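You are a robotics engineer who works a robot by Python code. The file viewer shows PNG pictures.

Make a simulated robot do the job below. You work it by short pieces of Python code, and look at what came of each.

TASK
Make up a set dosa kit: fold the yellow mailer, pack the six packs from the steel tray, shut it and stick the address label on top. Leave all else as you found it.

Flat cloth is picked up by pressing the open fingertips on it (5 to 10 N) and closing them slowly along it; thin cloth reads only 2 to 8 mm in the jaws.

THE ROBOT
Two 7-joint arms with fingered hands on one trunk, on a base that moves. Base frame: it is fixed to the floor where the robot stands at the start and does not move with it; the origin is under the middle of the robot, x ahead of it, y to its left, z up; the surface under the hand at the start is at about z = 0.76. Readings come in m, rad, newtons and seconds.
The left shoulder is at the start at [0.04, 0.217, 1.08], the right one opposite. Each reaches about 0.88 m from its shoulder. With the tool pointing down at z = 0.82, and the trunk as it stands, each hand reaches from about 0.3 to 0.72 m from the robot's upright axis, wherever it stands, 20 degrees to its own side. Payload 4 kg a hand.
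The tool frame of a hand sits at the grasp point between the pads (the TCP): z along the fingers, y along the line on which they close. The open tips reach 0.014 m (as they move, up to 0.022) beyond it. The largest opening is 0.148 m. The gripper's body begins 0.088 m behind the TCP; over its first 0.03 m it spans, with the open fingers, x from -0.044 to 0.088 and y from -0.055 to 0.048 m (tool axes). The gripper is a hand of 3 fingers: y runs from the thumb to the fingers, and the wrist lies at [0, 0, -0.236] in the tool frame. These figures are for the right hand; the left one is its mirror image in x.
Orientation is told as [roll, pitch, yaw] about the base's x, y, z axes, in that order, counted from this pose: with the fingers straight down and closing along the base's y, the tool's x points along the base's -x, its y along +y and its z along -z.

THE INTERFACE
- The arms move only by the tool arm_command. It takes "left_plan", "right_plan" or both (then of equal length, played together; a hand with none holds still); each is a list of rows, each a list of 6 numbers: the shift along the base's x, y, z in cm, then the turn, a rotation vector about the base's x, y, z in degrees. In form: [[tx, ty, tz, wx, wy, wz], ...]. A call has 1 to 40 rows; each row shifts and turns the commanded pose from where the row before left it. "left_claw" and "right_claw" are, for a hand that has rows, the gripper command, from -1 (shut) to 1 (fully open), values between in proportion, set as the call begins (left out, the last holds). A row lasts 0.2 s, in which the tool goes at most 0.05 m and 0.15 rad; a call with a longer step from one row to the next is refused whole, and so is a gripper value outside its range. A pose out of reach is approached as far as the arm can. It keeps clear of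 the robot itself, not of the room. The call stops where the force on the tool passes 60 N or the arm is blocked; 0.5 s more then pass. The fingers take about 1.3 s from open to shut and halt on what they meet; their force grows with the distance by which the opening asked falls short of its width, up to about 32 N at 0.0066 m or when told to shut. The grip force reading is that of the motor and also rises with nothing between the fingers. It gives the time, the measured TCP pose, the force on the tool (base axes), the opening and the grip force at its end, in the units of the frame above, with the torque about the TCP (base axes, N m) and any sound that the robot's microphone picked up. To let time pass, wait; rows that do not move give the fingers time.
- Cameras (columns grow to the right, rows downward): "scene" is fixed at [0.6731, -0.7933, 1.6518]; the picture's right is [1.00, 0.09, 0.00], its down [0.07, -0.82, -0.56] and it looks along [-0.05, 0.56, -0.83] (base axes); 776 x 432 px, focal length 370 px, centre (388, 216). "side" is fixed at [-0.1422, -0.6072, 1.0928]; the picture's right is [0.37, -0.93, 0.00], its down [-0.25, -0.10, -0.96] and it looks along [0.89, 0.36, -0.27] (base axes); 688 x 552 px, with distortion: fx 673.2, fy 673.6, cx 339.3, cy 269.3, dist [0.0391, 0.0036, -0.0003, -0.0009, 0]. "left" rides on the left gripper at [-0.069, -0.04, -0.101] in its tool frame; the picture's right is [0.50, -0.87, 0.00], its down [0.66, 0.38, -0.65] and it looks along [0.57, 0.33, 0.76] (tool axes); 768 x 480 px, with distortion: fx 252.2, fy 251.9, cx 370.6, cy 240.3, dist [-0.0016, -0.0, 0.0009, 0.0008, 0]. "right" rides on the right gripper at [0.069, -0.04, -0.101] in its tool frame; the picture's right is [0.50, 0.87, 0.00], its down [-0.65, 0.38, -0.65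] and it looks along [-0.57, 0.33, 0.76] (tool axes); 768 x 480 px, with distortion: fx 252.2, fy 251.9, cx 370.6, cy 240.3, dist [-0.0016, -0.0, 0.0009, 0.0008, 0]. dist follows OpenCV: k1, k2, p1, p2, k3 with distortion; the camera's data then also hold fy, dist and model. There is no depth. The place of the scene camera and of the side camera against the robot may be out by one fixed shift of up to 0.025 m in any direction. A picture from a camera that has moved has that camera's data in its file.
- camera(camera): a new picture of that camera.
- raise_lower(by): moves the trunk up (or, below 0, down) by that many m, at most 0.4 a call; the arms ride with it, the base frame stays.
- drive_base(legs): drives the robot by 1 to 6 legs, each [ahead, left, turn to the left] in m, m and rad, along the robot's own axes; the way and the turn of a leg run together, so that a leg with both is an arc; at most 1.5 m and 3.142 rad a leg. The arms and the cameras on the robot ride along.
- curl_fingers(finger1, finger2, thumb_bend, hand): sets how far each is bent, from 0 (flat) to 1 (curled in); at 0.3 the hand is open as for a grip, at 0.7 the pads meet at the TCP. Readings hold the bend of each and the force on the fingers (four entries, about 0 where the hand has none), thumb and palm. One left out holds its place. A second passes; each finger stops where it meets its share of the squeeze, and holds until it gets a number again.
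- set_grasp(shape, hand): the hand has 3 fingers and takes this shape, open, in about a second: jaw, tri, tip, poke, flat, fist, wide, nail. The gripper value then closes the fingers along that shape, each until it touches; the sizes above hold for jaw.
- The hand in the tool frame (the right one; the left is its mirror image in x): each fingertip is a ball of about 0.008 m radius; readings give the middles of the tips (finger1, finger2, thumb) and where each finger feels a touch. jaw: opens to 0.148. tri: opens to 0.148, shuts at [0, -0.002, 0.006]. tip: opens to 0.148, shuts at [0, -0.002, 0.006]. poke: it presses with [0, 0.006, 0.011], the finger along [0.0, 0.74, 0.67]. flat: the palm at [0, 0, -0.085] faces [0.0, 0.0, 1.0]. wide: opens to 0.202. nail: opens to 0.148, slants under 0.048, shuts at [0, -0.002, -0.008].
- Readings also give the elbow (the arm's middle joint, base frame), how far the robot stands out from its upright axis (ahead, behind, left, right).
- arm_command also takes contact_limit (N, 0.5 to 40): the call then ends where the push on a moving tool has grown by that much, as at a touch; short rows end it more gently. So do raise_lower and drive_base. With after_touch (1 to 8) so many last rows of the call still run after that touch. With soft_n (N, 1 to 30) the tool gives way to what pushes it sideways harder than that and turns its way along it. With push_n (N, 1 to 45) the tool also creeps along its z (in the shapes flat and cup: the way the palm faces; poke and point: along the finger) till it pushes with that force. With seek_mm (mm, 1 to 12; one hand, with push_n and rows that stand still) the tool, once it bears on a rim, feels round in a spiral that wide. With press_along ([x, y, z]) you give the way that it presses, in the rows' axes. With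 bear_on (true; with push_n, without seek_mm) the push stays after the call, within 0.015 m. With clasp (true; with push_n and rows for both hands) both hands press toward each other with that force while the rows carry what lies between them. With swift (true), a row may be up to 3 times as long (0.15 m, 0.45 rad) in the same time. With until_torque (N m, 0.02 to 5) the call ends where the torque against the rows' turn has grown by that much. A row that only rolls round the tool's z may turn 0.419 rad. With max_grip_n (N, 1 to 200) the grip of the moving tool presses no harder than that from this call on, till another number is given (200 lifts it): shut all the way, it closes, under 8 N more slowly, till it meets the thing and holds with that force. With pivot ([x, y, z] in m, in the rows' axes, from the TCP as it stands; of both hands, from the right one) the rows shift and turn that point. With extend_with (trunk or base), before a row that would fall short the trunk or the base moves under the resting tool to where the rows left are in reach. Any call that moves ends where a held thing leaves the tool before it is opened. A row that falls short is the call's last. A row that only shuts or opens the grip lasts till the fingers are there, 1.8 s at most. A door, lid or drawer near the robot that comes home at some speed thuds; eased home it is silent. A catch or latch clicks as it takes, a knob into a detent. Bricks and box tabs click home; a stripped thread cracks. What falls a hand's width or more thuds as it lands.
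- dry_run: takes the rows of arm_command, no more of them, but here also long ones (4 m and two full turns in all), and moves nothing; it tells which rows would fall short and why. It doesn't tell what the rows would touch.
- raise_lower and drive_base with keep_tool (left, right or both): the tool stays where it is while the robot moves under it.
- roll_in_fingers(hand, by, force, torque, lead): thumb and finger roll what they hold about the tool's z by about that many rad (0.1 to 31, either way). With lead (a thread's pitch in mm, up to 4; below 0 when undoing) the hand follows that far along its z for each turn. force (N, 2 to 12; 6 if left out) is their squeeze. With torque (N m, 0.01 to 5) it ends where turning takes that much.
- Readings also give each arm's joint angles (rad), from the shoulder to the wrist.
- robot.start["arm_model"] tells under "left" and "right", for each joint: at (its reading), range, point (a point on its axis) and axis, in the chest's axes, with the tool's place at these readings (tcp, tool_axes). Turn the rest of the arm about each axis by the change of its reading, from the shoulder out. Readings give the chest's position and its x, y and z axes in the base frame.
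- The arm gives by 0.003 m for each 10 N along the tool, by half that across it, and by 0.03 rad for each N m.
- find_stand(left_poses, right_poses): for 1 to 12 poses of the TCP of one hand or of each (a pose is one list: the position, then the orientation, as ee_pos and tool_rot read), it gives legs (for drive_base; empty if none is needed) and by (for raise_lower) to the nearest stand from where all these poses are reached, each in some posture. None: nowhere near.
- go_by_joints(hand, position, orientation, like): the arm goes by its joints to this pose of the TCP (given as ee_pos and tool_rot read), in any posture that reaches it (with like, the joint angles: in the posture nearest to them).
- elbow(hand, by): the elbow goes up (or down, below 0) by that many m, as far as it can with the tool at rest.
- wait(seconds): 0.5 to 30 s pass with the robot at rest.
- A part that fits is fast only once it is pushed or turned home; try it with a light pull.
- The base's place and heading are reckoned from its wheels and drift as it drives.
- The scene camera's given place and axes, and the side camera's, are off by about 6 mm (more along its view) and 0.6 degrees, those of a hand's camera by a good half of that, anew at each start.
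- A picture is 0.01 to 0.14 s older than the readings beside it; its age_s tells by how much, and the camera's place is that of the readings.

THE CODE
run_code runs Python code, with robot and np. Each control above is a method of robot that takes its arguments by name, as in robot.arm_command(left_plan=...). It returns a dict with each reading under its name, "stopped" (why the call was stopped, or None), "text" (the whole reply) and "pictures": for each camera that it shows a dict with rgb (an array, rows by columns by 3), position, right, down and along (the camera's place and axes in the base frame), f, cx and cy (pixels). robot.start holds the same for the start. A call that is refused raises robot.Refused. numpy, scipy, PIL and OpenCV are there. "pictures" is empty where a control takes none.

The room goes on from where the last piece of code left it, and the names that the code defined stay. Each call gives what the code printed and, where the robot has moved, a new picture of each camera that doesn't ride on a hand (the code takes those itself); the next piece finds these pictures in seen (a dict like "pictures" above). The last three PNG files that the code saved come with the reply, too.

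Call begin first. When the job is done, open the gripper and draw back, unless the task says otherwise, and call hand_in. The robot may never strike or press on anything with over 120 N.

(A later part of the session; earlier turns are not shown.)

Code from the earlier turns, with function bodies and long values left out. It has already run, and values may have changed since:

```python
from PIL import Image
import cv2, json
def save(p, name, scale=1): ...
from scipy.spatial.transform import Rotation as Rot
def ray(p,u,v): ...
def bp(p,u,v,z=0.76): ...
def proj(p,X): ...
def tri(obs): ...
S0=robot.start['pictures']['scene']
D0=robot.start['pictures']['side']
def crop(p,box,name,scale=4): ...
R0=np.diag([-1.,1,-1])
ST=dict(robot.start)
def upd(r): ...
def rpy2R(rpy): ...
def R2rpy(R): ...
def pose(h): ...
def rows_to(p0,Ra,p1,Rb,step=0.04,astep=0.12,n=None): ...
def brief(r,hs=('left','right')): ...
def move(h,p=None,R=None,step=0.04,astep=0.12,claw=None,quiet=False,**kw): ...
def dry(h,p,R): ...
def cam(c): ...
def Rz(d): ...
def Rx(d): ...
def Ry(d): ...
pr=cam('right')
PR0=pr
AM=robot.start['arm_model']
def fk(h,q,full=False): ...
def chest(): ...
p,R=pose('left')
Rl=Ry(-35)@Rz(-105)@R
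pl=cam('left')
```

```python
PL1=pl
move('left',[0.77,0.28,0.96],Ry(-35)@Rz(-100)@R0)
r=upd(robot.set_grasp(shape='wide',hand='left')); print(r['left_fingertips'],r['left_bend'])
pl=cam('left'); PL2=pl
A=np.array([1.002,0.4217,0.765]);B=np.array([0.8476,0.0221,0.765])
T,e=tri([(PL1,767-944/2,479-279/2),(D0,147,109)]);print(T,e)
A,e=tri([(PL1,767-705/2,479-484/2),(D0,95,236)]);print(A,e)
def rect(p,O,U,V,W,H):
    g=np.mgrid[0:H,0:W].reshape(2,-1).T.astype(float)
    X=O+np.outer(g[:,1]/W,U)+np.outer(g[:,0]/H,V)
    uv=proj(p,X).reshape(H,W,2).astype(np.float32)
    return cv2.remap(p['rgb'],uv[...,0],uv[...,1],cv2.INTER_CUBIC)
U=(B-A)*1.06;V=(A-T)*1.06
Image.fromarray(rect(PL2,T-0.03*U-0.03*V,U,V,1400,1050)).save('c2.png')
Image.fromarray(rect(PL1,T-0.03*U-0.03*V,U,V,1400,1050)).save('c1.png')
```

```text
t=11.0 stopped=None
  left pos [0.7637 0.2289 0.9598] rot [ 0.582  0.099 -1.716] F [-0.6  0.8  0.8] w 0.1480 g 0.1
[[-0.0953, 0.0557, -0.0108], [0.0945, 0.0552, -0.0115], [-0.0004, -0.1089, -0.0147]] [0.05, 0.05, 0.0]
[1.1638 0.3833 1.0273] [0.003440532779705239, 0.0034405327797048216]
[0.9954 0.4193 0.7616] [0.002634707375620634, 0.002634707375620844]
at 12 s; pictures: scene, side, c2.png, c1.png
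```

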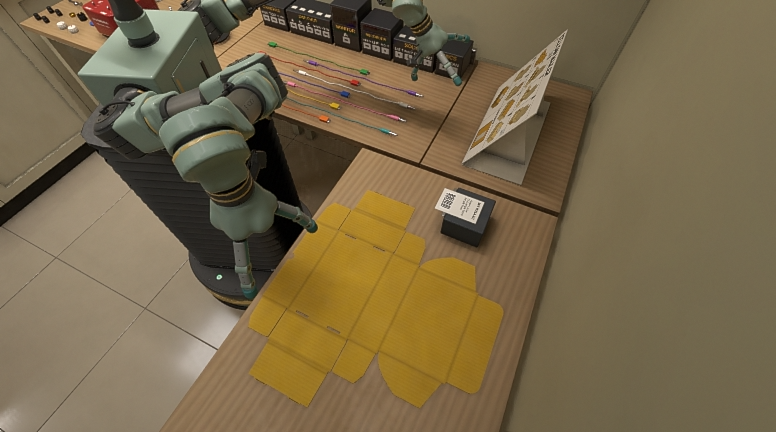

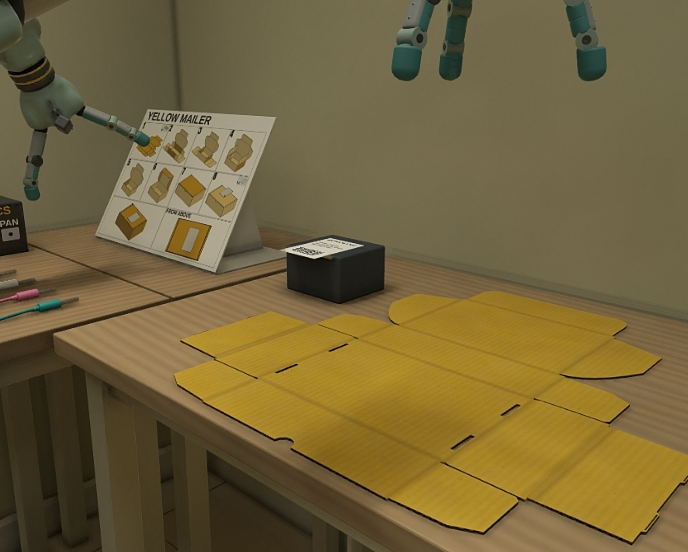

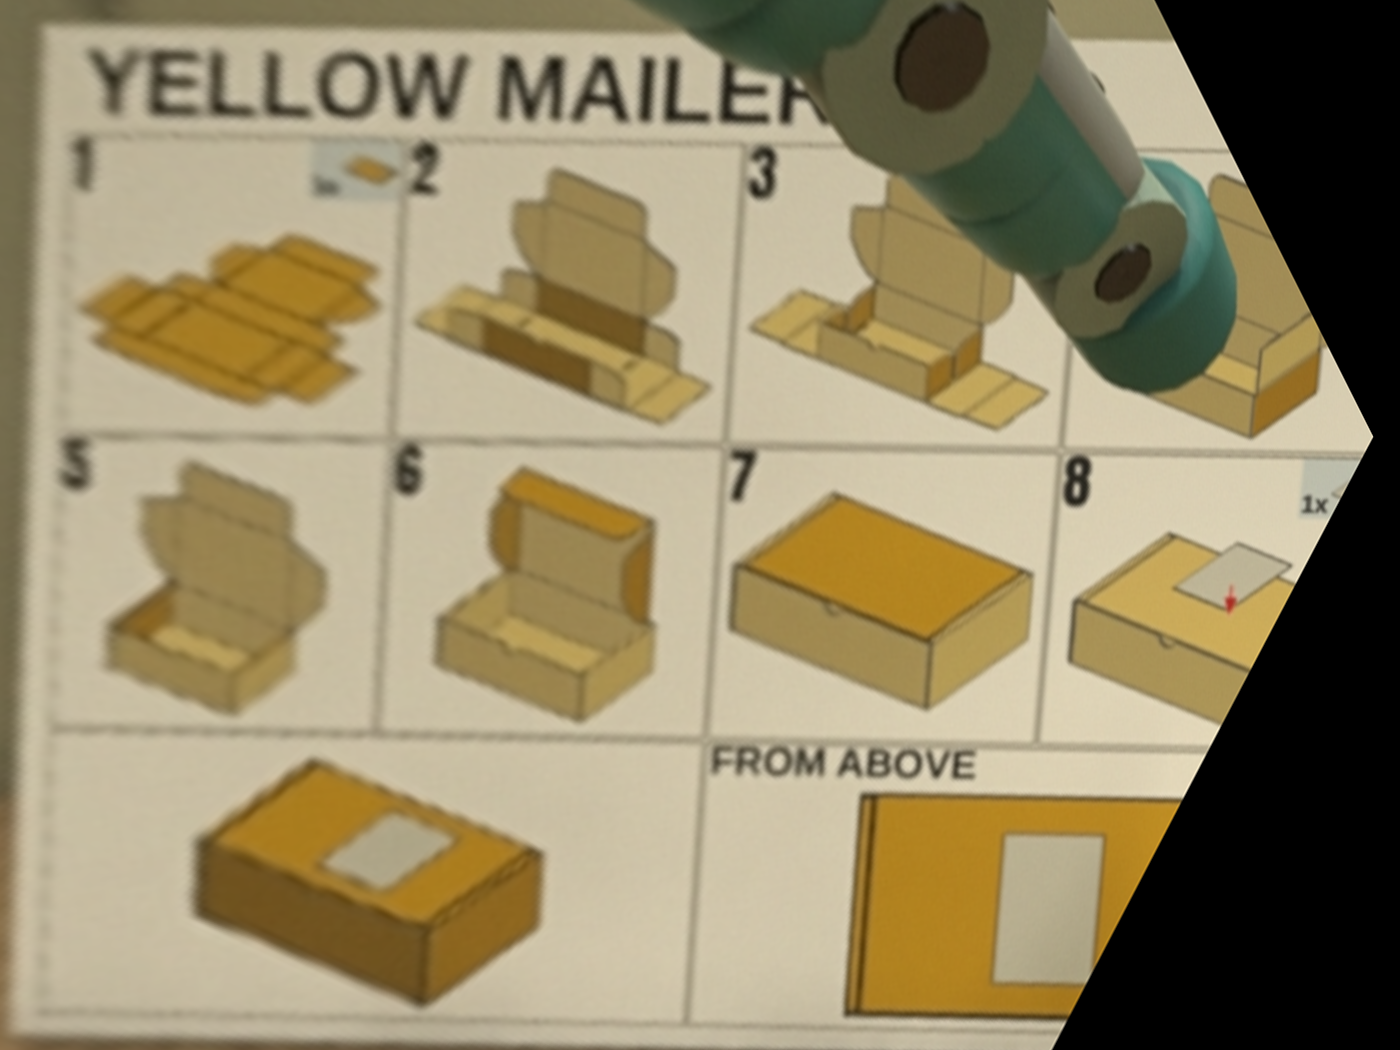

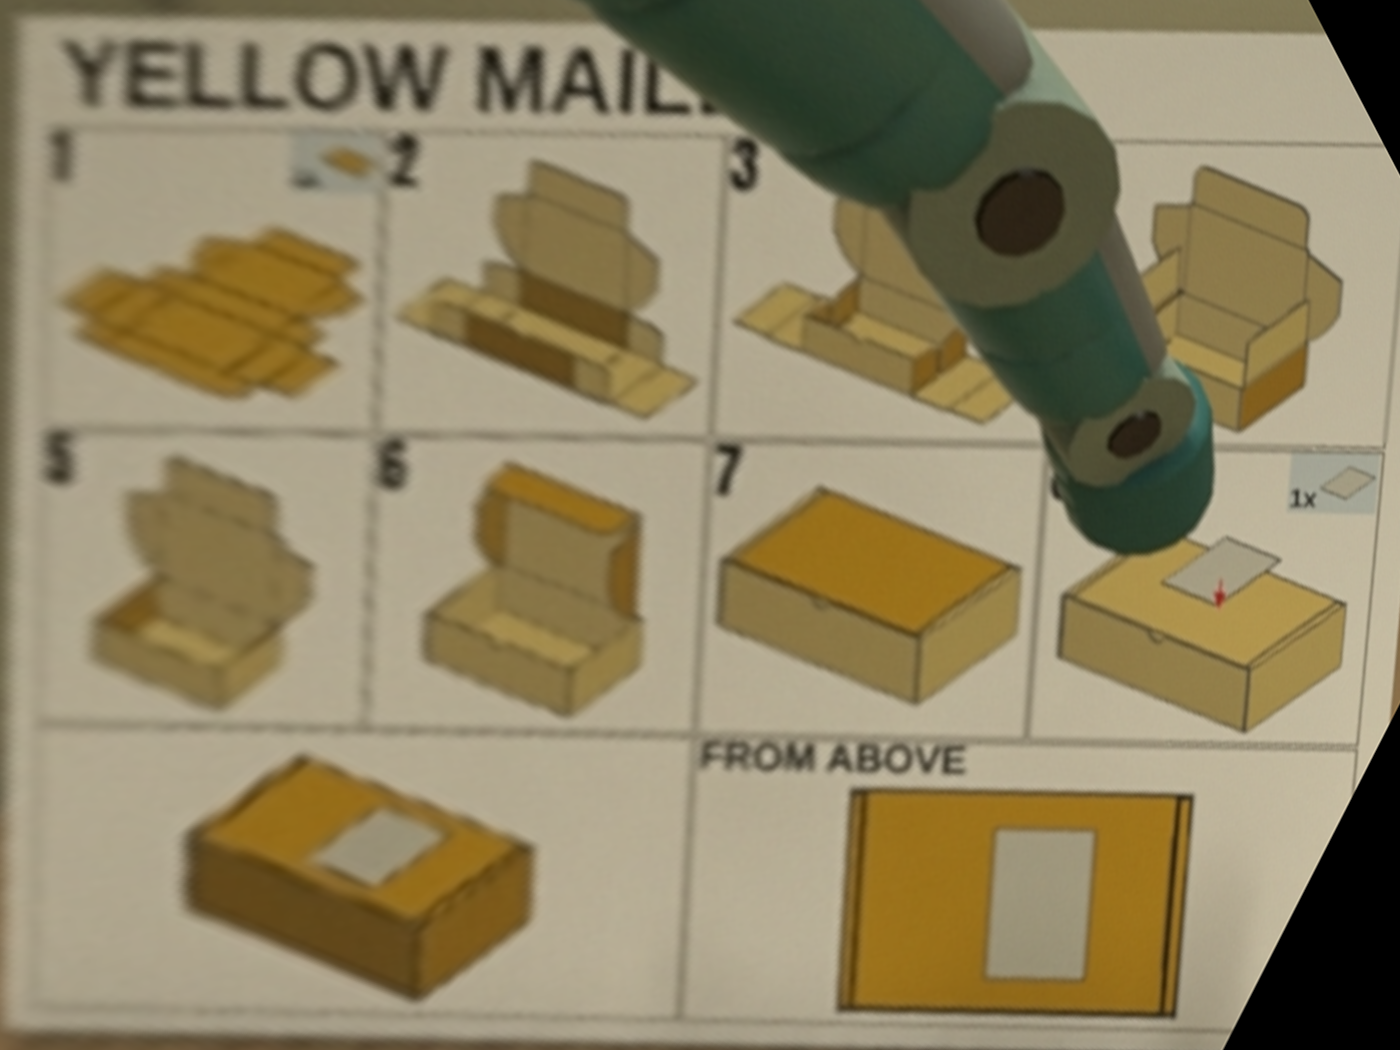

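```python
r=upd(robot.set_grasp(shape='jaw',hand='left'))
move('left',[0.5,0.15,1.05],Rz(-20)@R0)
print(ST['left_joint angles'])
move('right',[0.43,-0.42,1.0],Rz(-50)@R0)
print(ST['right_joint angles'])
def ortho(p,O,yaw,xr,yr,z,res=0.001):
    # picture: up = +u (ahead), left = +v
    c,s=np.cos(np.radians(yaw)),np.sin(np.radians(yaw))
    H=int((xr[1]-xr[0])/res);W=int((yr[1]-yr[0])/res)
    g=np.mgrid[0:H,0:W].reshape(2,-1).T.astype(float)
    u=xr[1]-g[:,0]*res; v=yr[1]-g[:,1]*res
    X=np.stack([O[0]+c*u-s*v,O[1]+s*u+c*v,np.full_like(u,z)],1)
    uv=proj(p,X).reshape(H,W,2).astype(np.float32)
    return cv2.remap(p['rgb'],uv[...,0],uv[...,1],cv2.INTER_CUBIC)
def grid(im,xr,yr,res,step=0.05):
    im=im.copy()
    for u in np.arange(np.ceil(xr[0]/step)*step,xr[1],step):
        r=int(round((xr[1]-u)/res)); cv2.line(im,(0,r),(12,r),(0,0,255),1); cv2.putText(im,'%.2f'%u,(14,r+4),0,0.4,(0,0,255),1)
        for v in np.arange(np.ceil(yr[0]/step)*step,yr[1],step):
            c=int(round((yr[1]-v)/res)); cv2.drawMarker(im,(c,r),(0,0,255),cv2.MARKER_CROSS,5,1)
    for v in np.arange(np.ceil(yr[0]/step)*step,yr[1],step):
        c=int(round((yr[1]-v)/res)); cv2.line(im,(c,0),(c,12),(0,0,255),1); cv2.putText(im,'%.2f'%v,(c-16,24),0,0.4,(0,0,255),1)
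    return im
xr=(0.4,1.15);yr=(-0.6,0.3)
Image.fromarray(grid(ortho(S0,(0,0),-20.4,xr,yr,0.76,0.00075),xr,yr,0.00075)).save('o.png')
xr=(0.4,1.15);yr=(-1.3,-0.3)
Image.fromarray(grid(ortho(PR0,(0,0),-20.4,xr,yr,0.76,0.001),xr,yr,0.001)).save('o2.png')
```

```text
t=16.9 stopped=None
  left pos [0.5002 0.1478 1.0511] rot [ 0.005  0.    -0.345] F [-0.1 -0.1 -0.1] w 0.1478 g 0.0
[2.334, 0.436, -2.121, 1.555, -1.429, 1.745, -1.571]
t=20.6 stopped=None
  right pos [ 0.4297 -0.4209  1.    ] rot [-0.007 -0.002 -0.875] F [-0.8  0.6 -0.6] w 0.1480 g 0.1
[1.934, -0.272, 1.532, 1.745, 0.541, 2.004, 0.286]
at 21 s; pictures: scene, side, o.png, o2.png
```

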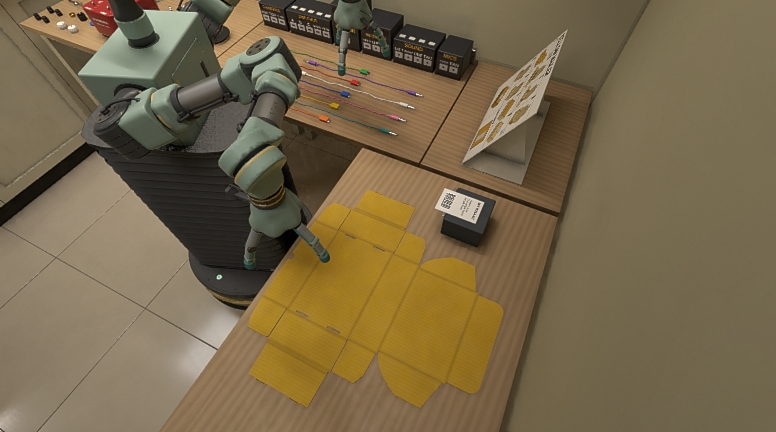

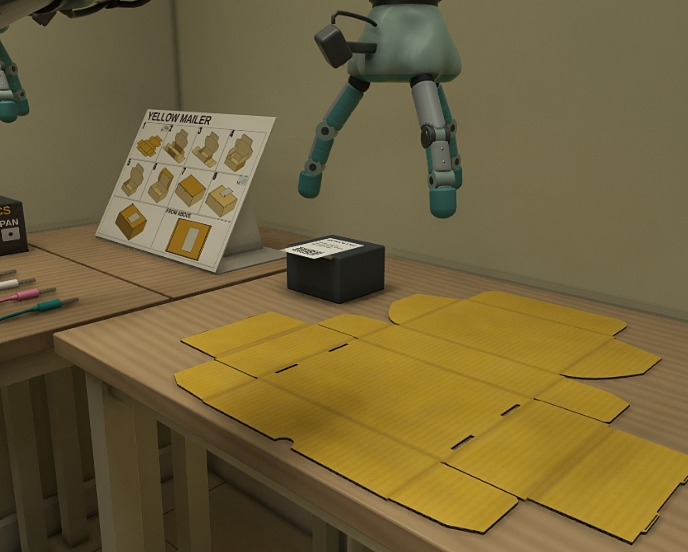

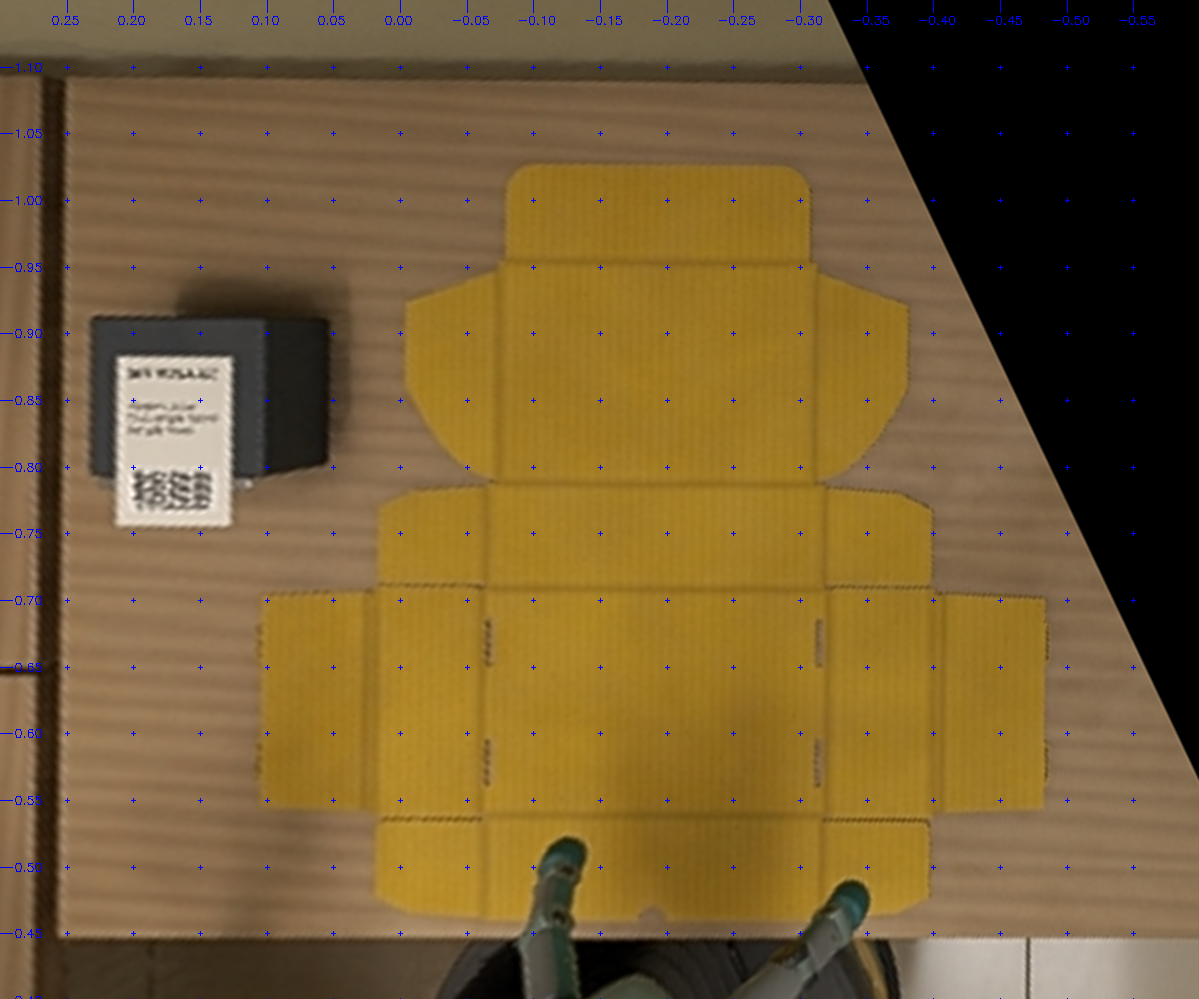

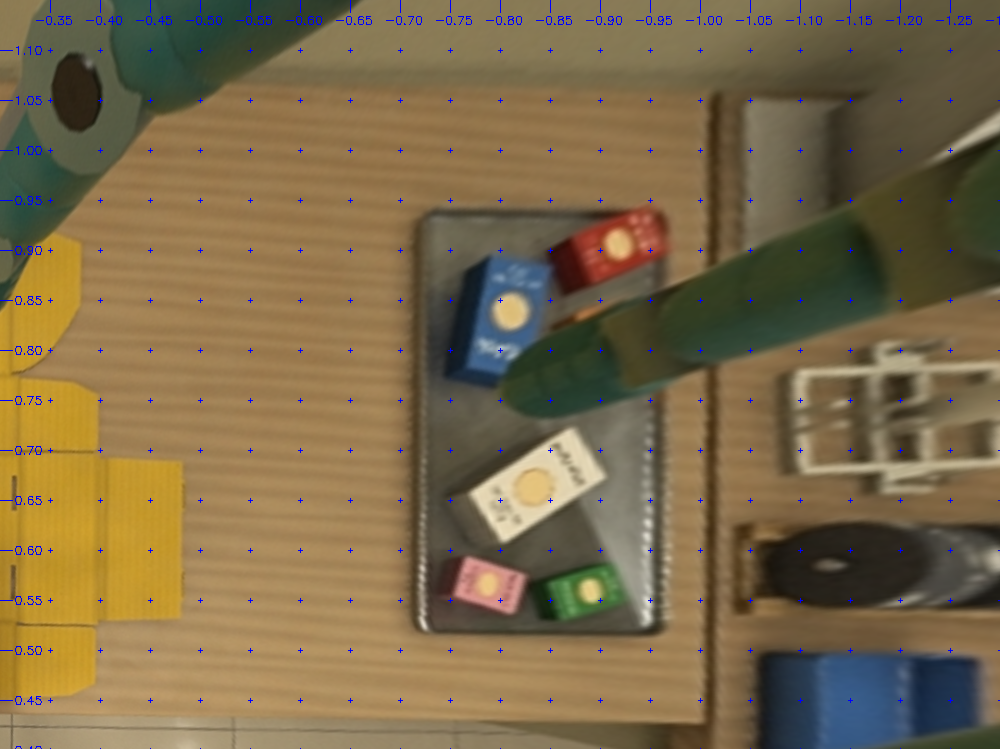

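```python
r=upd(robot.drive_base(legs=[[0,0,np.radians(-20.4)],[0.10,-0.19,0]]))
print(r['text'])
```

```text
time_s: 24.2
left_ee_pos: [0.5468, -0.2421, 1.0516]
left_tool_rot: [0.003, 0.0, -0.697]
left_contact_force: [-1.1, 0.4, 0.1]
left_torque: [-0.01, 0.02, 0.01]
left_grip_width: 0.1478
left_gripper_force: 0.0
left_shape: jaw
left_bend: [0.3, 0.3, 0.26]
left_finger forces: [0.0, 0.1, 0.0, 0.1, 0.1, 0.1]
left_fingertips: [[-0.0712, 0.0407, 0.0062], [0.071, 0.0411, 0.0063], [0.0003, -0.0821, 0.0062]]
left_joint angles: [2.335, 0.436, -2.121, 1.557, -1.429, 1.745, -1.571]
left_elbow: [0.426, 0.0138, 1.3042]
right_ee_pos: [0.2847, -0.7528, 0.9999]
right_tool_rot: [-0.003, -0.003, -1.225]
right_contact_force: [0.0, 0.1, 0.4]
right_torque: [-0.01, 0.0, 0.02]
right_grip_width: 0.148
right_gripper_force: 0.0
right_shape: jaw
right_bend: [0.3, 0.3, 0.3]
right_finger forces: [0.1, 0.1, 0.0, 0.0, 0.0, 0.0]
right_fingertips: [[0.0709, 0.0412, 0.0056], [-0.0704, 0.0408, 0.0056], [-0.0004, -0.0818, 0.0052]]
right_joint angles: [1.934, -0.272, 1.531, 1.747, 0.541, 2.004, 0.286]
right_elbow: [0.3288, -0.4791, 1.2069]
trunk travel left (down, up): [-0.249, 0.257]
robot x, y, heading: [0.0283, -0.2078, -0.351]
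stands out: [0.59, 0.276, 0.428, 0.486]
chest position: [0.0325, -0.2117, 1.0795]
chest axes: [[0.9383, -0.3457, -0.0043], [0.3457, 0.9383, -0.0004], [0.0042, -0.0011, 1.0]]
at 24 s; pictures: scene, side
```

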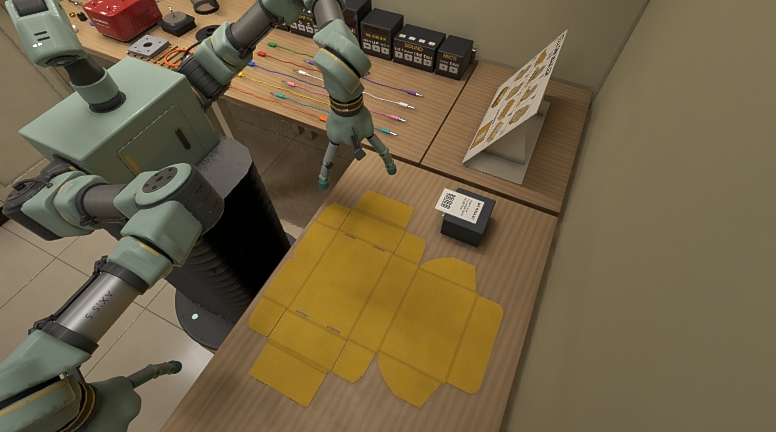

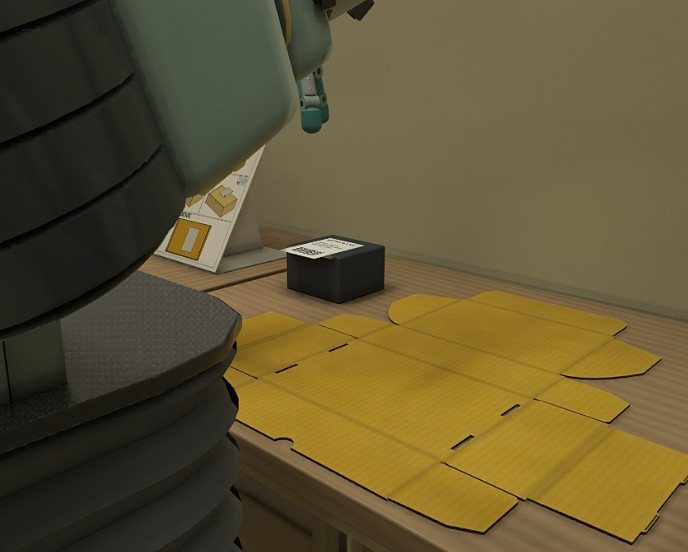

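```python
WO=np.array([0.0283,-0.2078,0]); WY=-20.4; WR=Rz(WY)
def toW(p): return (np.array(p,float)-WO)@WR
def frW(p): return np.array(p,float)@WR.T+WO
def poseW(h):
    p,R=pose(h); return toW(p),WR.T@R
def camW(p):
    q=dict(p); q['position']=toW(p['position'])
    for k in('right','down','along'): q[k]=WR.T@np.array(p[k])
    return q
def chestW():
    c,C=chest(); return toW(c),WR.T@C
from scipy.optimize import least_squares
def ik(h,p,R,q0=None,w=0.02,dz=0):
    c,C=chestW(); pc=C.T@(np.array(p)-c-[0,0,dz]); Rc=C.T@R
    rg=np.array(AM[h]['range']); q0=np.array(ST[h+'_joint angles'] if q0 is None else q0,float)
    q0=np.clip(q0,rg[:,0]+0.021,rg[:,1]-0.021)
    def f(q):
        a,B=fk(h,q); return np.r_[(a-pc)*10,Rot.from_matrix(B@Rc.T).as_rotvec(),w*(q-q0)*0.1]
    s=least_squares(f,q0,bounds=(rg[:,0]+0.02,rg[:,1]-0.02))
    return s.x,np.linalg.norm(s.fun[:3])/10,np.linalg.norm(s.fun[3:6])
qr=np.array(ST['right_joint angles'])
pr_,Rr_=poseW('right'); print(pr_,R2rpy(Rr_))
for q in [np.zeros(7),np.array([1.57,0,0,0,0,0,0]),np.array([1.57,0,1.57,1.57,0,0,0])]:
    print(fk('right',q)[0],fk('right',q)[1].T.round(2).tolist())
    ql=q*np.array([1,1,-1,1,-1,-1,-1])
    print(fk('left',ql)[0],fk('left',ql)[1].T.round(2).tolist())
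rng=np.random.default_rng(0)
for h,P,R in [('right',[0.45,-0.15,0.85],R0),('left',[0.45,0.15,0.85],Rz(180)@R0)]:
    rg=np.array(AM[h]['range'])
    for i in range(10):
        q,e1,e2=ik(h,P,R,rng.uniform(rg[:,0],rg[:,1]))
        if e1<0.002 and e2<0.01: print(h,q.round(2),fk(h,q,True)[2][3].round(2))
```

```text
[ 0.4303 -0.4214  0.9999] [-0.003 -0.003 -0.869]
[ 0.0389 -0.2164 -0.8773] [[0.0, 1.0, -0.0], [1.0, -0.0, 0.0], [0.0, -0.0, -1.0]]
[ 0.0391  0.2167 -0.8781] [[0.0, 1.0, -0.0], [1.0, -0.0, 0.0], [0.0, -0.0, -1.0]]
[ 0.9133 -0.2155  0.0048] [[0.0, 1.0, -0.0], [-0.0, 0.0, 1.0], [1.0, -0.0, 0.0]]
[0.9135 0.2177 0.0044] [[0.0, 1.0, -0.0], [-0.0, 0.0, 1.0], [1.0, -0.0, 0.0]]
[ 0.4304 -0.7589  0.0037] [[-0.0, 0.0, 1.0], [-1.0, -0.0, -0.0], [0.0, -1.0, 0.0]]
[ 0.4305 -0.3258  0.0033] [[-0.0, 0.0, 1.0], [-1.0, -0.0, -0.0], [0.0, -1.0, 0.0]]
right [ 1.2   0.56 -1.04  1.96 -2.83  2.62  1.77] [ 0.34 -0.39 -0.1 ]
right [ 1.56  0.64 -1.54  1.96  2.21 -1.94  0.38] [ 0.35 -0.41  0.  ]
left [ 1.15  0.52 -0.96  1.95  2.63 -2.84  0.97] [ 0.34  0.38 -0.12]
left [ 1.46  0.63 -1.4   1.95  2.25 -2.11  0.46] [ 0.35  0.41 -0.03]
left [ 2.23  0.32 -2.55  1.95 -1.3   0.89  2.42] [0.33 0.32 0.2 ]
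at 24 s; pictures: none, as the robot has not moved
```

```python
def briefW(r,hs=('left','right')):
    s='t=%.1f stopped=%s'%(r['time_s'],r['stopped'])
    for h in hs:
        p,R=poseW(h)
        s+='\n  %s W %s rpy %s F %s w %.4f g %.1f ff %s'%(h,p,np.degrees(R2rpy(R)).round(1),(WR.T@np.array(r[h+'_contact_force'])).round(1),r[h+'_grip_width'],r[h+'_gripper_force'],r[h+'_finger forces'])
    for k in r:
        if k not in robot.start and k not in('pictures',): s+='\n  %s: %s'%(k,r[k])
    print(s)
def mv(h,p=None,R=None,quiet=False,**kw):
    r=move(h,None if p is None else frW(p),None if R is None else WR@R,quiet=True,**kw)
    if not quiet: briefW(r,(h,))
    if p is not None and np.linalg.norm(poseW(h)[0]-p)>0.006 and not r['stopped']: print('  !! short by',poseW(h)[0]-p)
    return r
def dryW(h,p,R): return dry(h,frW(p),WR@R)
mv('left',[0.55,0.0,0.9],Rz(-20)@R0)
ims=[]
for sh in ['jaw','tri','tip','poke','flat','fist','nail']:
    r=upd(robot.set_grasp(shape=sh,hand='left'))
    print(sh,r['left_bend'],r['left_fingertips'],r['left_grip_width'])
    d=cam('side'); ims.append(d['rgb'][20:340,270:590])
r=upd(robot.arm_command(left_plan=[[0]*6],left_claw=-0.7)); print(r['left_bend'],r['left_fingertips'],r['left_grip_width'])
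d=cam('side'); ims.append(d['rgb'][20:340,270:590])
Image.fromarray(np.vstack([np.hstack(ims[:4]),np.hstack(ims[4:])])).resize((1600,800),Image.LANCZOS).save('sh.png')
```

```text
t=26.0 stopped=None
  left W [ 0.55   -0.0034  0.9006] rpy [  0.1   0.1 -20.1] F [ 1.   0.6 -0.1] w 0.1478 g 0.1 ff [0.0, 0.0, 0.0, 0.0, 0.1, 0.1]
  left joints allow a turn about the tool's z of: [1.571, -4.538]
jaw [0.3, 0.3, 0.26] [[-0.0712, 0.0407, 0.0062], [0.071, 0.0411, 0.0063], [0.0003, -0.0821, 0.0062]] 0.1478
tri [0.3, 0.3, 0.26] [[-0.0712, 0.0407, 0.0062], [0.071, 0.0411, 0.0063], [0.0003, -0.0821, 0.0062]] 0.1478
tip [0.3, 0.3, 0.26] [[-0.0712, 0.0407, 0.0062], [0.071, 0.0411, 0.0063], [0.0003, -0.0821, 0.0062]] 0.1478
poke [0.78, 0.78, 0.91] [[-0.0157, 0.0093, -0.0302], [0.0153, 0.0094, -0.0306], [-0.0001, 0.003, 0.0048]] 0.0
flat [0.6, 0.6, 0.82] [[-0.0137, 0.0138, 0.0136], [0.017, 0.0087, 0.015], [0.0, 0.0319, -0.0093]] 0.1421
fist [0.86, 0.97, 1.0] [[0.0147, -0.0101, -0.0188], [-0.0142, -0.0227, -0.0377], [0.0, 0.0337, -0.0364]] 0.0
nail [0.38, 0.4, 0.26] [[-0.0583, 0.0313, 0.0113], [0.055, 0.0268, 0.0117], [0.0, -0.0683, 0.0101]] 0.1473
[0.71, 0.71, 0.58] [[-0.0139, 0.0079, -0.0084], [0.0149, 0.0075, -0.0086], [0.0001, -0.0181, -0.0088]] 0.0205
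at 36 s; pictures: scene, side, sh.png
```

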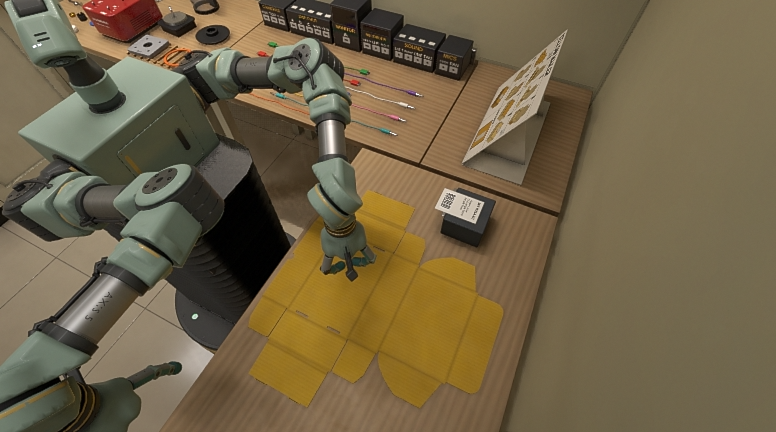

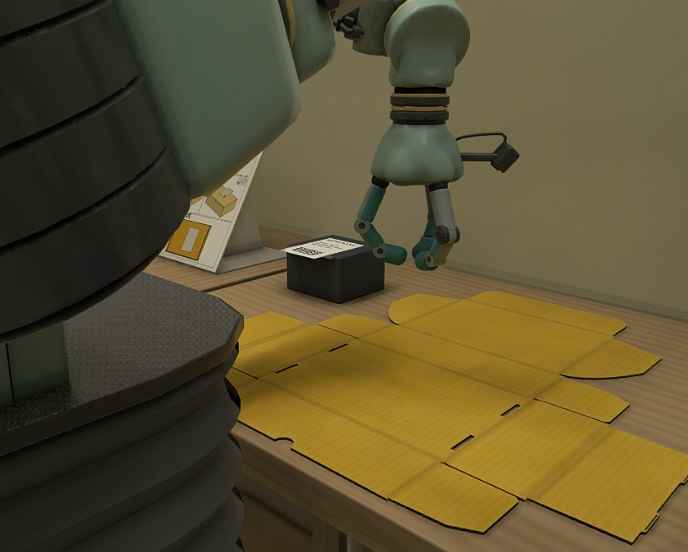

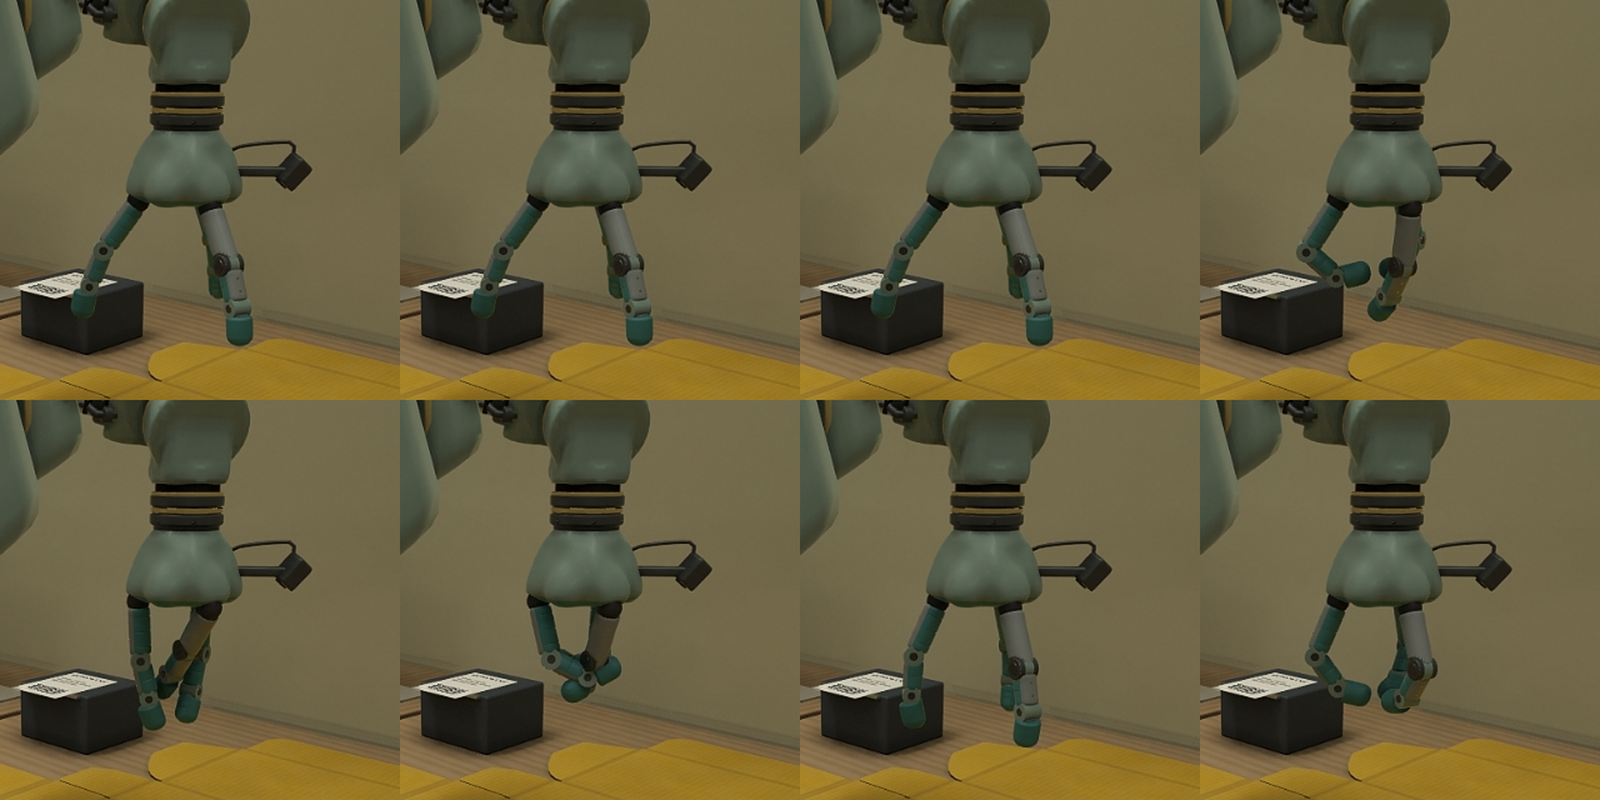

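```python
r=upd(robot.set_grasp(shape='jaw',hand='left'))
ims=[]
for c in [0.5,0,-0.5,-0.8,-1]:
    r=upd(robot.arm_command(left_plan=[[0]*6],left_claw=c)); print('jaw',c,r['left_bend'],r['left_fingertips'],r['left_grip_width'])
    if c in(0,-0.8,-1): ims.append(cam('side')['rgb'][60:340,280:560])
r=upd(robot.set_grasp(shape='jaw',hand='left'))
CURL={}
for b in [0,0.15,0.3,0.4,0.5,0.6,0.7,0.85,1.0]:
    r=upd(robot.curl_fingers(finger1=0.0,finger2=b,thumb_bend=0.0,hand='left')); print(b,r['left_bend'],r['left_fingertips'])
    CURL[b]=r['left_fingertips'][1]
for b in [0,0.3,0.5,0.7,1.0]:
    r=upd(robot.curl_fingers(finger1=b,finger2=0,thumb_bend=0.0,hand='left')); print(b,r['left_bend'],r['left_fingertips'])
    ims.append(cam('side')['rgb'][60:340,280:560])
for b in [0.15,0.3,0.5,0.7,1.0]:
    r=upd(robot.curl_fingers(finger1=0,finger2=0,thumb_bend=b,hand='left')); print(b,r['left_bend'],r['left_fingertips'])
Image.fromarray(np.vstack([np.hstack(ims[:4]),np.hstack(ims[4:])])).resize((1600,800),Image.LANCZOS).save('sh.png')
```

```text
jaw 0.5 [0.4, 0.4, 0.41] [[-0.0542, 0.0319, 0.0061], [0.0542, 0.0318, 0.0059], [0.0003, -0.0625, 0.0056]] 0.1066
jaw 0 [0.5, 0.5, 0.5] [[-0.0382, 0.0223, 0.0063], [0.0375, 0.0219, 0.0066], [0.0003, -0.0447, 0.0072]] 0.0731
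jaw -0.5 [0.65, 0.65, 0.61] [[-0.0162, 0.0095, 0.0031], [0.0161, 0.009, 0.0035], [-0.0002, -0.02, 0.0032]] 0.0334
jaw -0.8 [0.68, 0.68, 0.66] [[-0.0104, 0.0061, 0.0056], [0.0111, 0.0061, 0.0052], [0.0001, -0.0142, 0.0048]] 0.0131
jaw -1 [0.71, 0.71, 0.7] [[-0.0052, 0.0029, 0.0055], [0.0055, 0.0027, 0.0061], [-0.0002, -0.0058, 0.0043]] 0.0
0 [0.03, 0.03, 0.01] [[-0.0972, 0.0564, -0.0128], [0.0971, 0.0564, -0.013], [0.0001, -0.1121, -0.0141]]
0.15 [0.03, 0.15, 0.01] [[-0.0972, 0.0564, -0.0128], [0.0862, 0.0509, -0.0036], [0.0001, -0.1121, -0.0141]]
0.3 [0.03, 0.3, 0.01] [[-0.0972, 0.0564, -0.0128], [0.0709, 0.04, 0.0051], [0.0001, -0.1121, -0.0141]]
0.4 [0.03, 0.4, 0.01] [[-0.0972, 0.0564, -0.0128], [0.0554, 0.0315, 0.0065], [0.0001, -0.1121, -0.0141]]
0.5 [0.03, 0.5, 0.01] [[-0.0972, 0.0564, -0.0128], [0.0392, 0.0234, 0.0051], [0.0001, -0.1121, -0.0141]]
0.6 [0.03, 0.6, 0.0] [[-0.0972, 0.0564, -0.0128], [0.0237, 0.0128, 0.0055], [-0.0006, -0.111, -0.0136]]
0.7 [0.03, 0.7, 0.01] [[-0.0972, 0.0564, -0.0128], [0.0069, 0.0039, 0.0067], [0.0009, -0.1116, -0.014]]
0.85 [0.03, 0.85, 0.01] [[-0.0972, 0.0564, -0.0128], [-0.0117, -0.0067, -0.0159], [0.0009, -0.1116, -0.014]]
1.0 [0.03, 1.0, 0.01] [[-0.0972, 0.0564, -0.0128], [-0.0175, -0.0093, -0.0452], [0.0, -0.1113, -0.0142]]
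0 [0.03, 0.56, 0.01] [[-0.0972, 0.0564, -0.0128], [0.0307, 0.0175, 0.0051], [0.0, -0.1113, -0.0142]]
0.3 [0.3, 0.07, 0.01] [[-0.0708, 0.041, 0.0063], [0.0925, 0.0538, -0.0101], [-0.0001, -0.1111, -0.0137]]
0.5 [0.5, 0.04, 0.01] [[-0.0395, 0.0237, 0.0053], [0.0967, 0.0554, -0.0125], [-0.0001, -0.1111, -0.0137]]
0.7 [0.7, 0.04, 0.01] [[-0.0072, 0.0042, 0.006], [0.0967, 0.0554, -0.0125], [-0.0001, -0.1111, -0.0137]]
1.0 [0.91, 0.04, 0.01] [[0.0188, -0.0111, -0.0283], [0.0967, 0.0554, -0.0125], [-0.0001, -0.1111, -0.0137]]
0.15 [0.46, 0.04, 0.27] [[-0.0447, 0.0262, 0.0104], [0.0967, 0.0554, -0.0125], [0.0004, -0.0991, -0.0036]]
0.3 [0.04, 0.04, 0.11] [[-0.0956, 0.0551, -0.012], [0.0967, 0.0554, -0.0125], [0.0, -0.0827, 0.0059]]
0.5 [0.0, 0.04, 0.09] [[-0.0979, 0.0549, -0.0136], [0.0967, 0.0554, -0.0125], [0.0001, -0.0751, 0.0077]]
0.7 [0.0, 0.04, 0.31] [[-0.0979, 0.0549, -0.0136], [0.0967, 0.0554, -0.0125], [0.0006, -0.0193, 0.0115]]
1.0 [0.0, 0.04, 0.99] [[-0.0979, 0.0549, -0.0136], [0.0967, 0.0554, -0.0125], [0.0005, 0.0274, -0.0363]]
at 68 s; pictures: scene, side, sh.png
```

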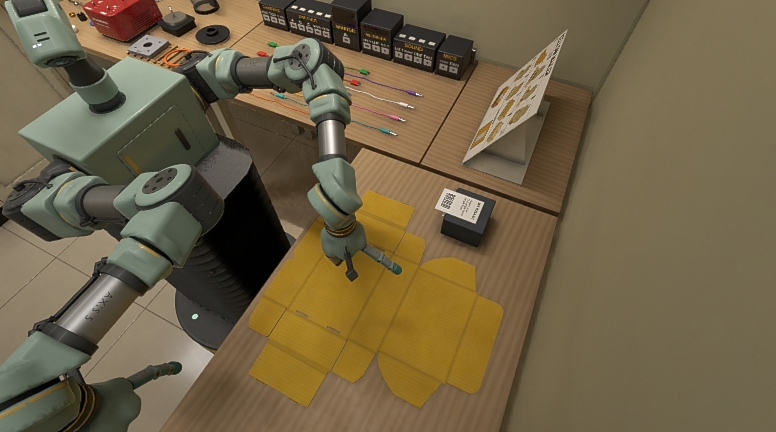

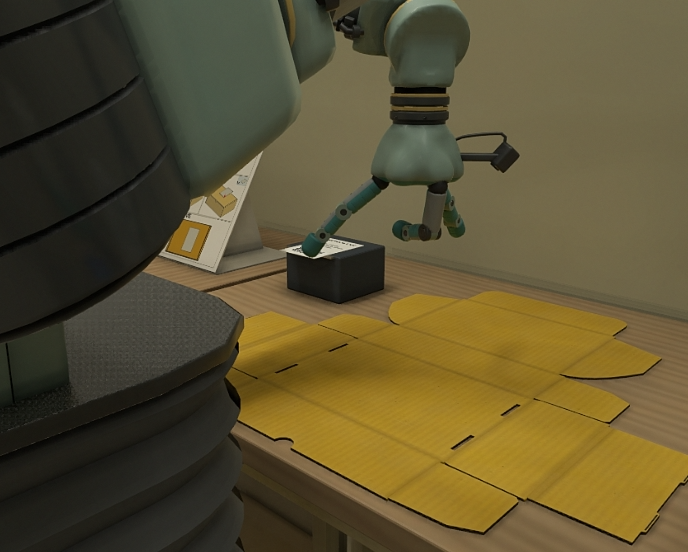

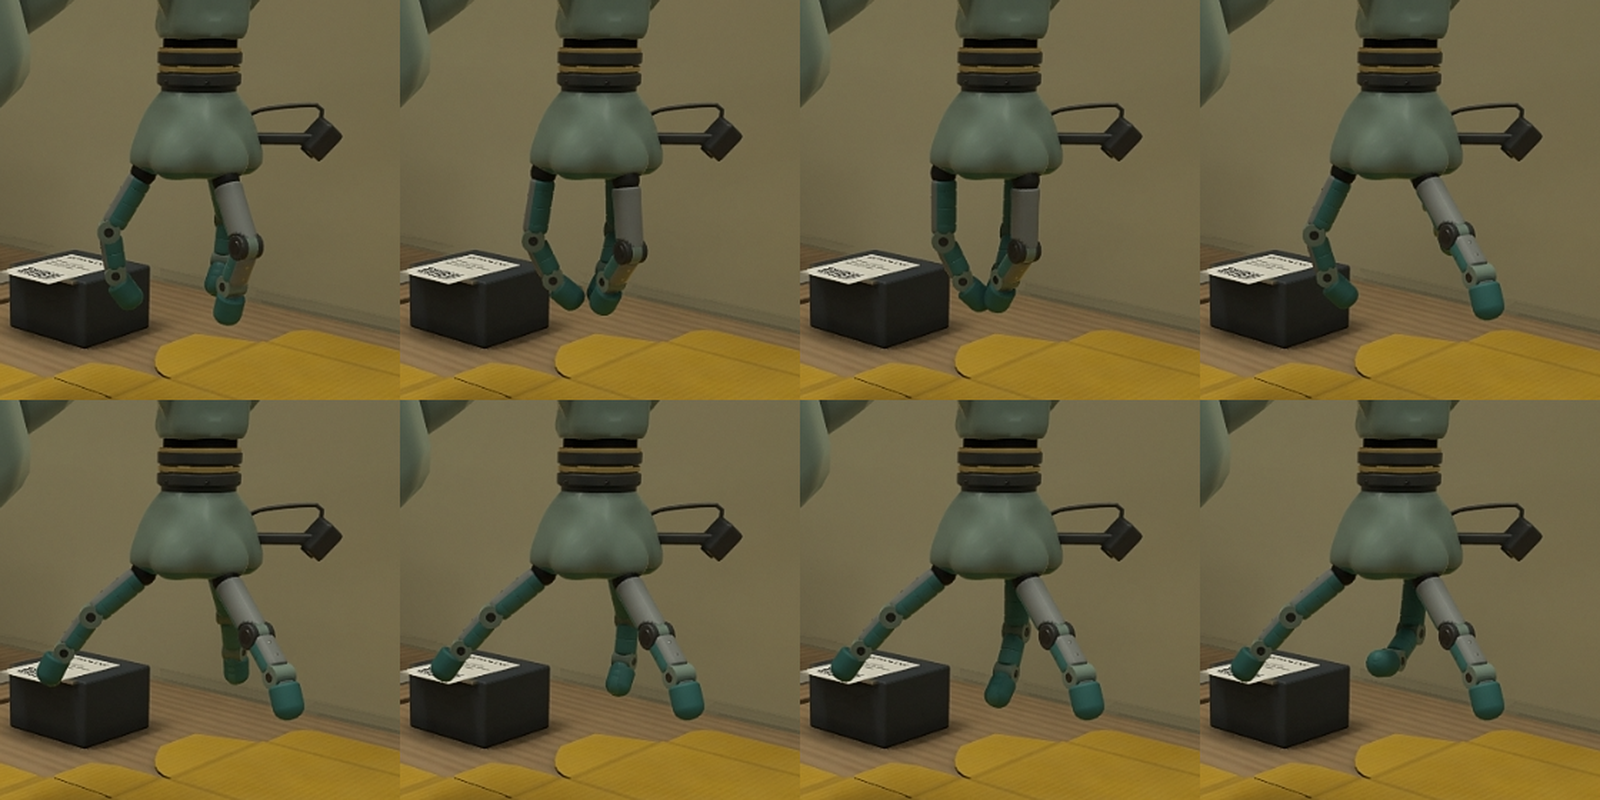

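```python
r=upd(robot.set_grasp(shape='jaw',hand='left'))
mv('left',[0.45,0.28,1.02],Rz(60)@R0)
print(ST['left_joint angles'])
print(dryW('right',[0.5,0,0.85],R0))
for q0 in ([2.2,0.4,-2.2,1.8,-1.4,1.4,1.0],[1.56,0.64,-1.54,1.96,2.21,-1.94,0.38]):
  for P in ([0.45,-0.25,1.05],[0.5,0,0.80],[0.5,-0.3,0.8]):
    for yaw in (0,90):
        print(P,yaw,ik('right',P,Rz(yaw)@R0,q0))
```

```text
t=72.1 stopped=None
  left W [0.4512 0.284  1.0183] rpy [ 0.3 -0.1 59.9] F [ 0.2  1.  -0.3] w 0.1475 g 0.1 ff [0.0, 0.0, 0.0, 0.0, 0.1, 0.0]
  left joints allow a turn about the tool's z of: [2.618, -3.316]
[2.407, 0.812, -2.204, 1.819, -1.602, 1.789, -0.283]
right hand would fall short: row 4, 5, 6, 7, 8, 9, 10 (row 4: the arm would meet the robot's body; short by 0.041 m and 0.087 rad; another posture of the arm reaches the last pose; with extend_with the robot looks for a place from which the rows are in reach)
right fingertips at the last pose, as now bent (base frame): [[0.444, -0.32, 0.843], [0.577, -0.369, 0.843], [0.467, -0.46, 0.844]]
[0.45, -0.25, 1.05] 0 (array([ 2.5614,  0.6289, -2.4112,  1.7608, -1.3313,  1.6283,  1.8005]), np.float64(1.1754383375629675e-07), np.float64(4.631922870637678e-06))
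[0.45, -0.25, 1.05] 90 (array([ 2.5051,  0.6737, -2.3068,  1.7606, -1.4244,  1.7102,  0.2477]), np.float64(1.759265301204914e-07), np.float64(4.871815945298995e-06))
[0.5, 0, 0.8] 0 (array([ 1.9004,  0.0596, -2.2396,  1.5221, -1.4483,  1.1505,  2.4734]), np.float64(2.48281545396645e-07), np.float64(1.1676520725722524e-05))
[0.5, 0, 0.8] 90 (array([ 1.8728,  0.0802, -2.1917,  1.5218, -1.5122,  1.1999,  0.9075]), np.float64(9.980723317342998e-08), np.float64(1.438211793211582e-06))
[0.5, -0.3, 0.8] 0 (array([ 1.9981,  0.7367, -2.4099,  1.7197, -1.6184,  1.1857,  2.0167]), np.float64(2.0400649628310044e-07), np.float64(9.39297240535796e-06))
[0.5, -0.3, 0.8] 90 (array([ 2.0091,  0.7272, -2.4316,  1.7195, -1.5992,  1.167 ,  0.4466]), np.float64(9.952104075336509e-08), np.float64(3.5598445865426944e-06))
[0.45, -0.25, 1.05] 0 (array([ 2.063 ,  0.8089, -1.6083,  1.7608,  2.803 , -2.2838,  0.2578]), np.float64(1.6375715271819775e-07), np.float64(4.494691002310942e-06))
[0.45, -0.25, 1.05] 90 (array([ 1.992 ,  0.808 , -1.5027,  1.7606,  2.8423, -2.3872, -1.2179]), np.float64(4.53385440327552e-07), np.float64(1.653642177109498e-05))
[0.5, 0, 0.8] 0 (array([ 1.4677,  0.2071, -1.5548,  1.5222,  2.0787, -1.8946,  0.3545]), np.float64(1.3534288793738382e-07), np.float64(2.2324164052713183e-06))
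[0.5, 0, 0.8] 90 (array([ 1.2955,  0.1819, -1.2923,  1.5219,  2.0727, -2.2191, -1.0779]), np.float64(3.646260668565564e-07), np.float64(8.01969996243232e-06))
[0.5, -0.3, 0.8] 0 (array([ 1.3946,  0.8962, -1.4473,  1.7198,  2.078 , -1.9123, -0.1347]), np.float64(1.244509121882714e-07), np.float64(3.713630396009572e-06))
[0.5, -0.3, 0.8] 90 (array([ 1.1761,  0.8539, -1.1118,  1.7196,  2.108 , -2.1886, -1.5843]), np.float64(3.812591288054369e-07), np.float64(1.2362124706064099e-05))
at 72 s; pictures: scene, side
```

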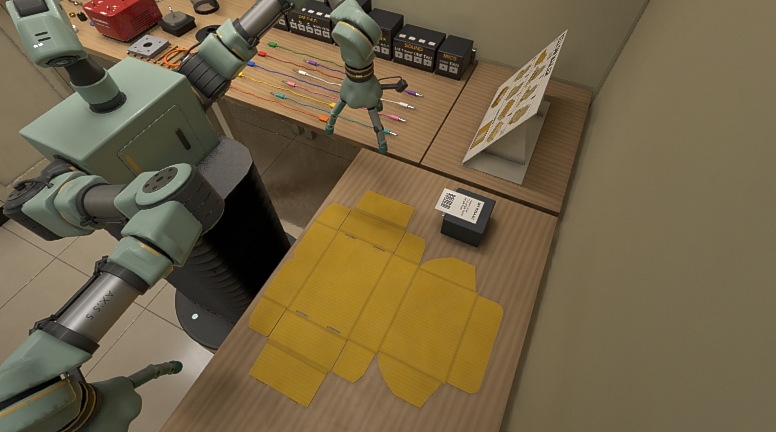

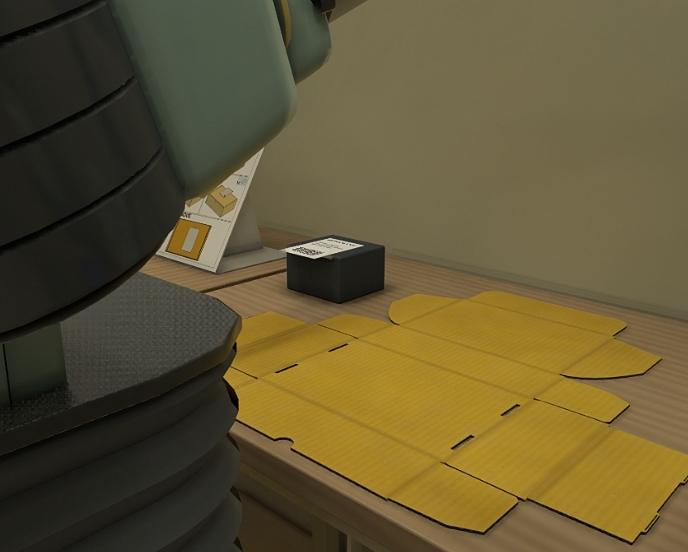

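```python
r=upd(robot.raise_lower(by=0.15)); briefW(r)
def gbj(h,p,R,like=None):
    kw={} if like is None else dict(like=list(map(float,like)))
    r=upd(robot.go_by_joints(hand=h,position=list(map(float,frW(p))),orientation=list(map(float,R2rpy(WR@R))),**kw)); briefW(r,(h,)); print(r[h+'_joint angles']); return r
try:
    gbj('right',[0.5,-0.32,1.2],Rz(90)@R0,[2.4,0.75,-2.2,1.8,-1.5,1.75,0.2])
except robot.Refused as e: print('refused',e)
```

```text
t=74.5 stopped=None
  left W [0.4494 0.2845 1.1664] rpy [ 0.2  0.1 60. ] F [ 0.2 -0.2 -0.9] w 0.1475 g 0.1 ff [0.1, 0.0, 0.1, 0.1, 0.0, 0.0]
  right W [ 0.4305 -0.4216  1.1473] rpy [ -0.2  -0.2 -49.8] F [-0.   0.9  0.5] w 0.1480 g 0.1 ff [0.0, 0.0, 0.0, 0.1, 0.0, 0.1]
t=83.3 stopped=None
  right W [ 0.5    -0.3201  1.1994] rpy [ 0.1  0.1 89.8] F [0.8 0.2 0.4] w 0.1480 g 0.1 ff [0.1, 0.0, 0.0, 0.0, 0.0, 0.0]
[2.403, 0.742, -2.258, 1.52, -1.602, 1.89, -0.037]
at 83 s; pictures: scene, side
```

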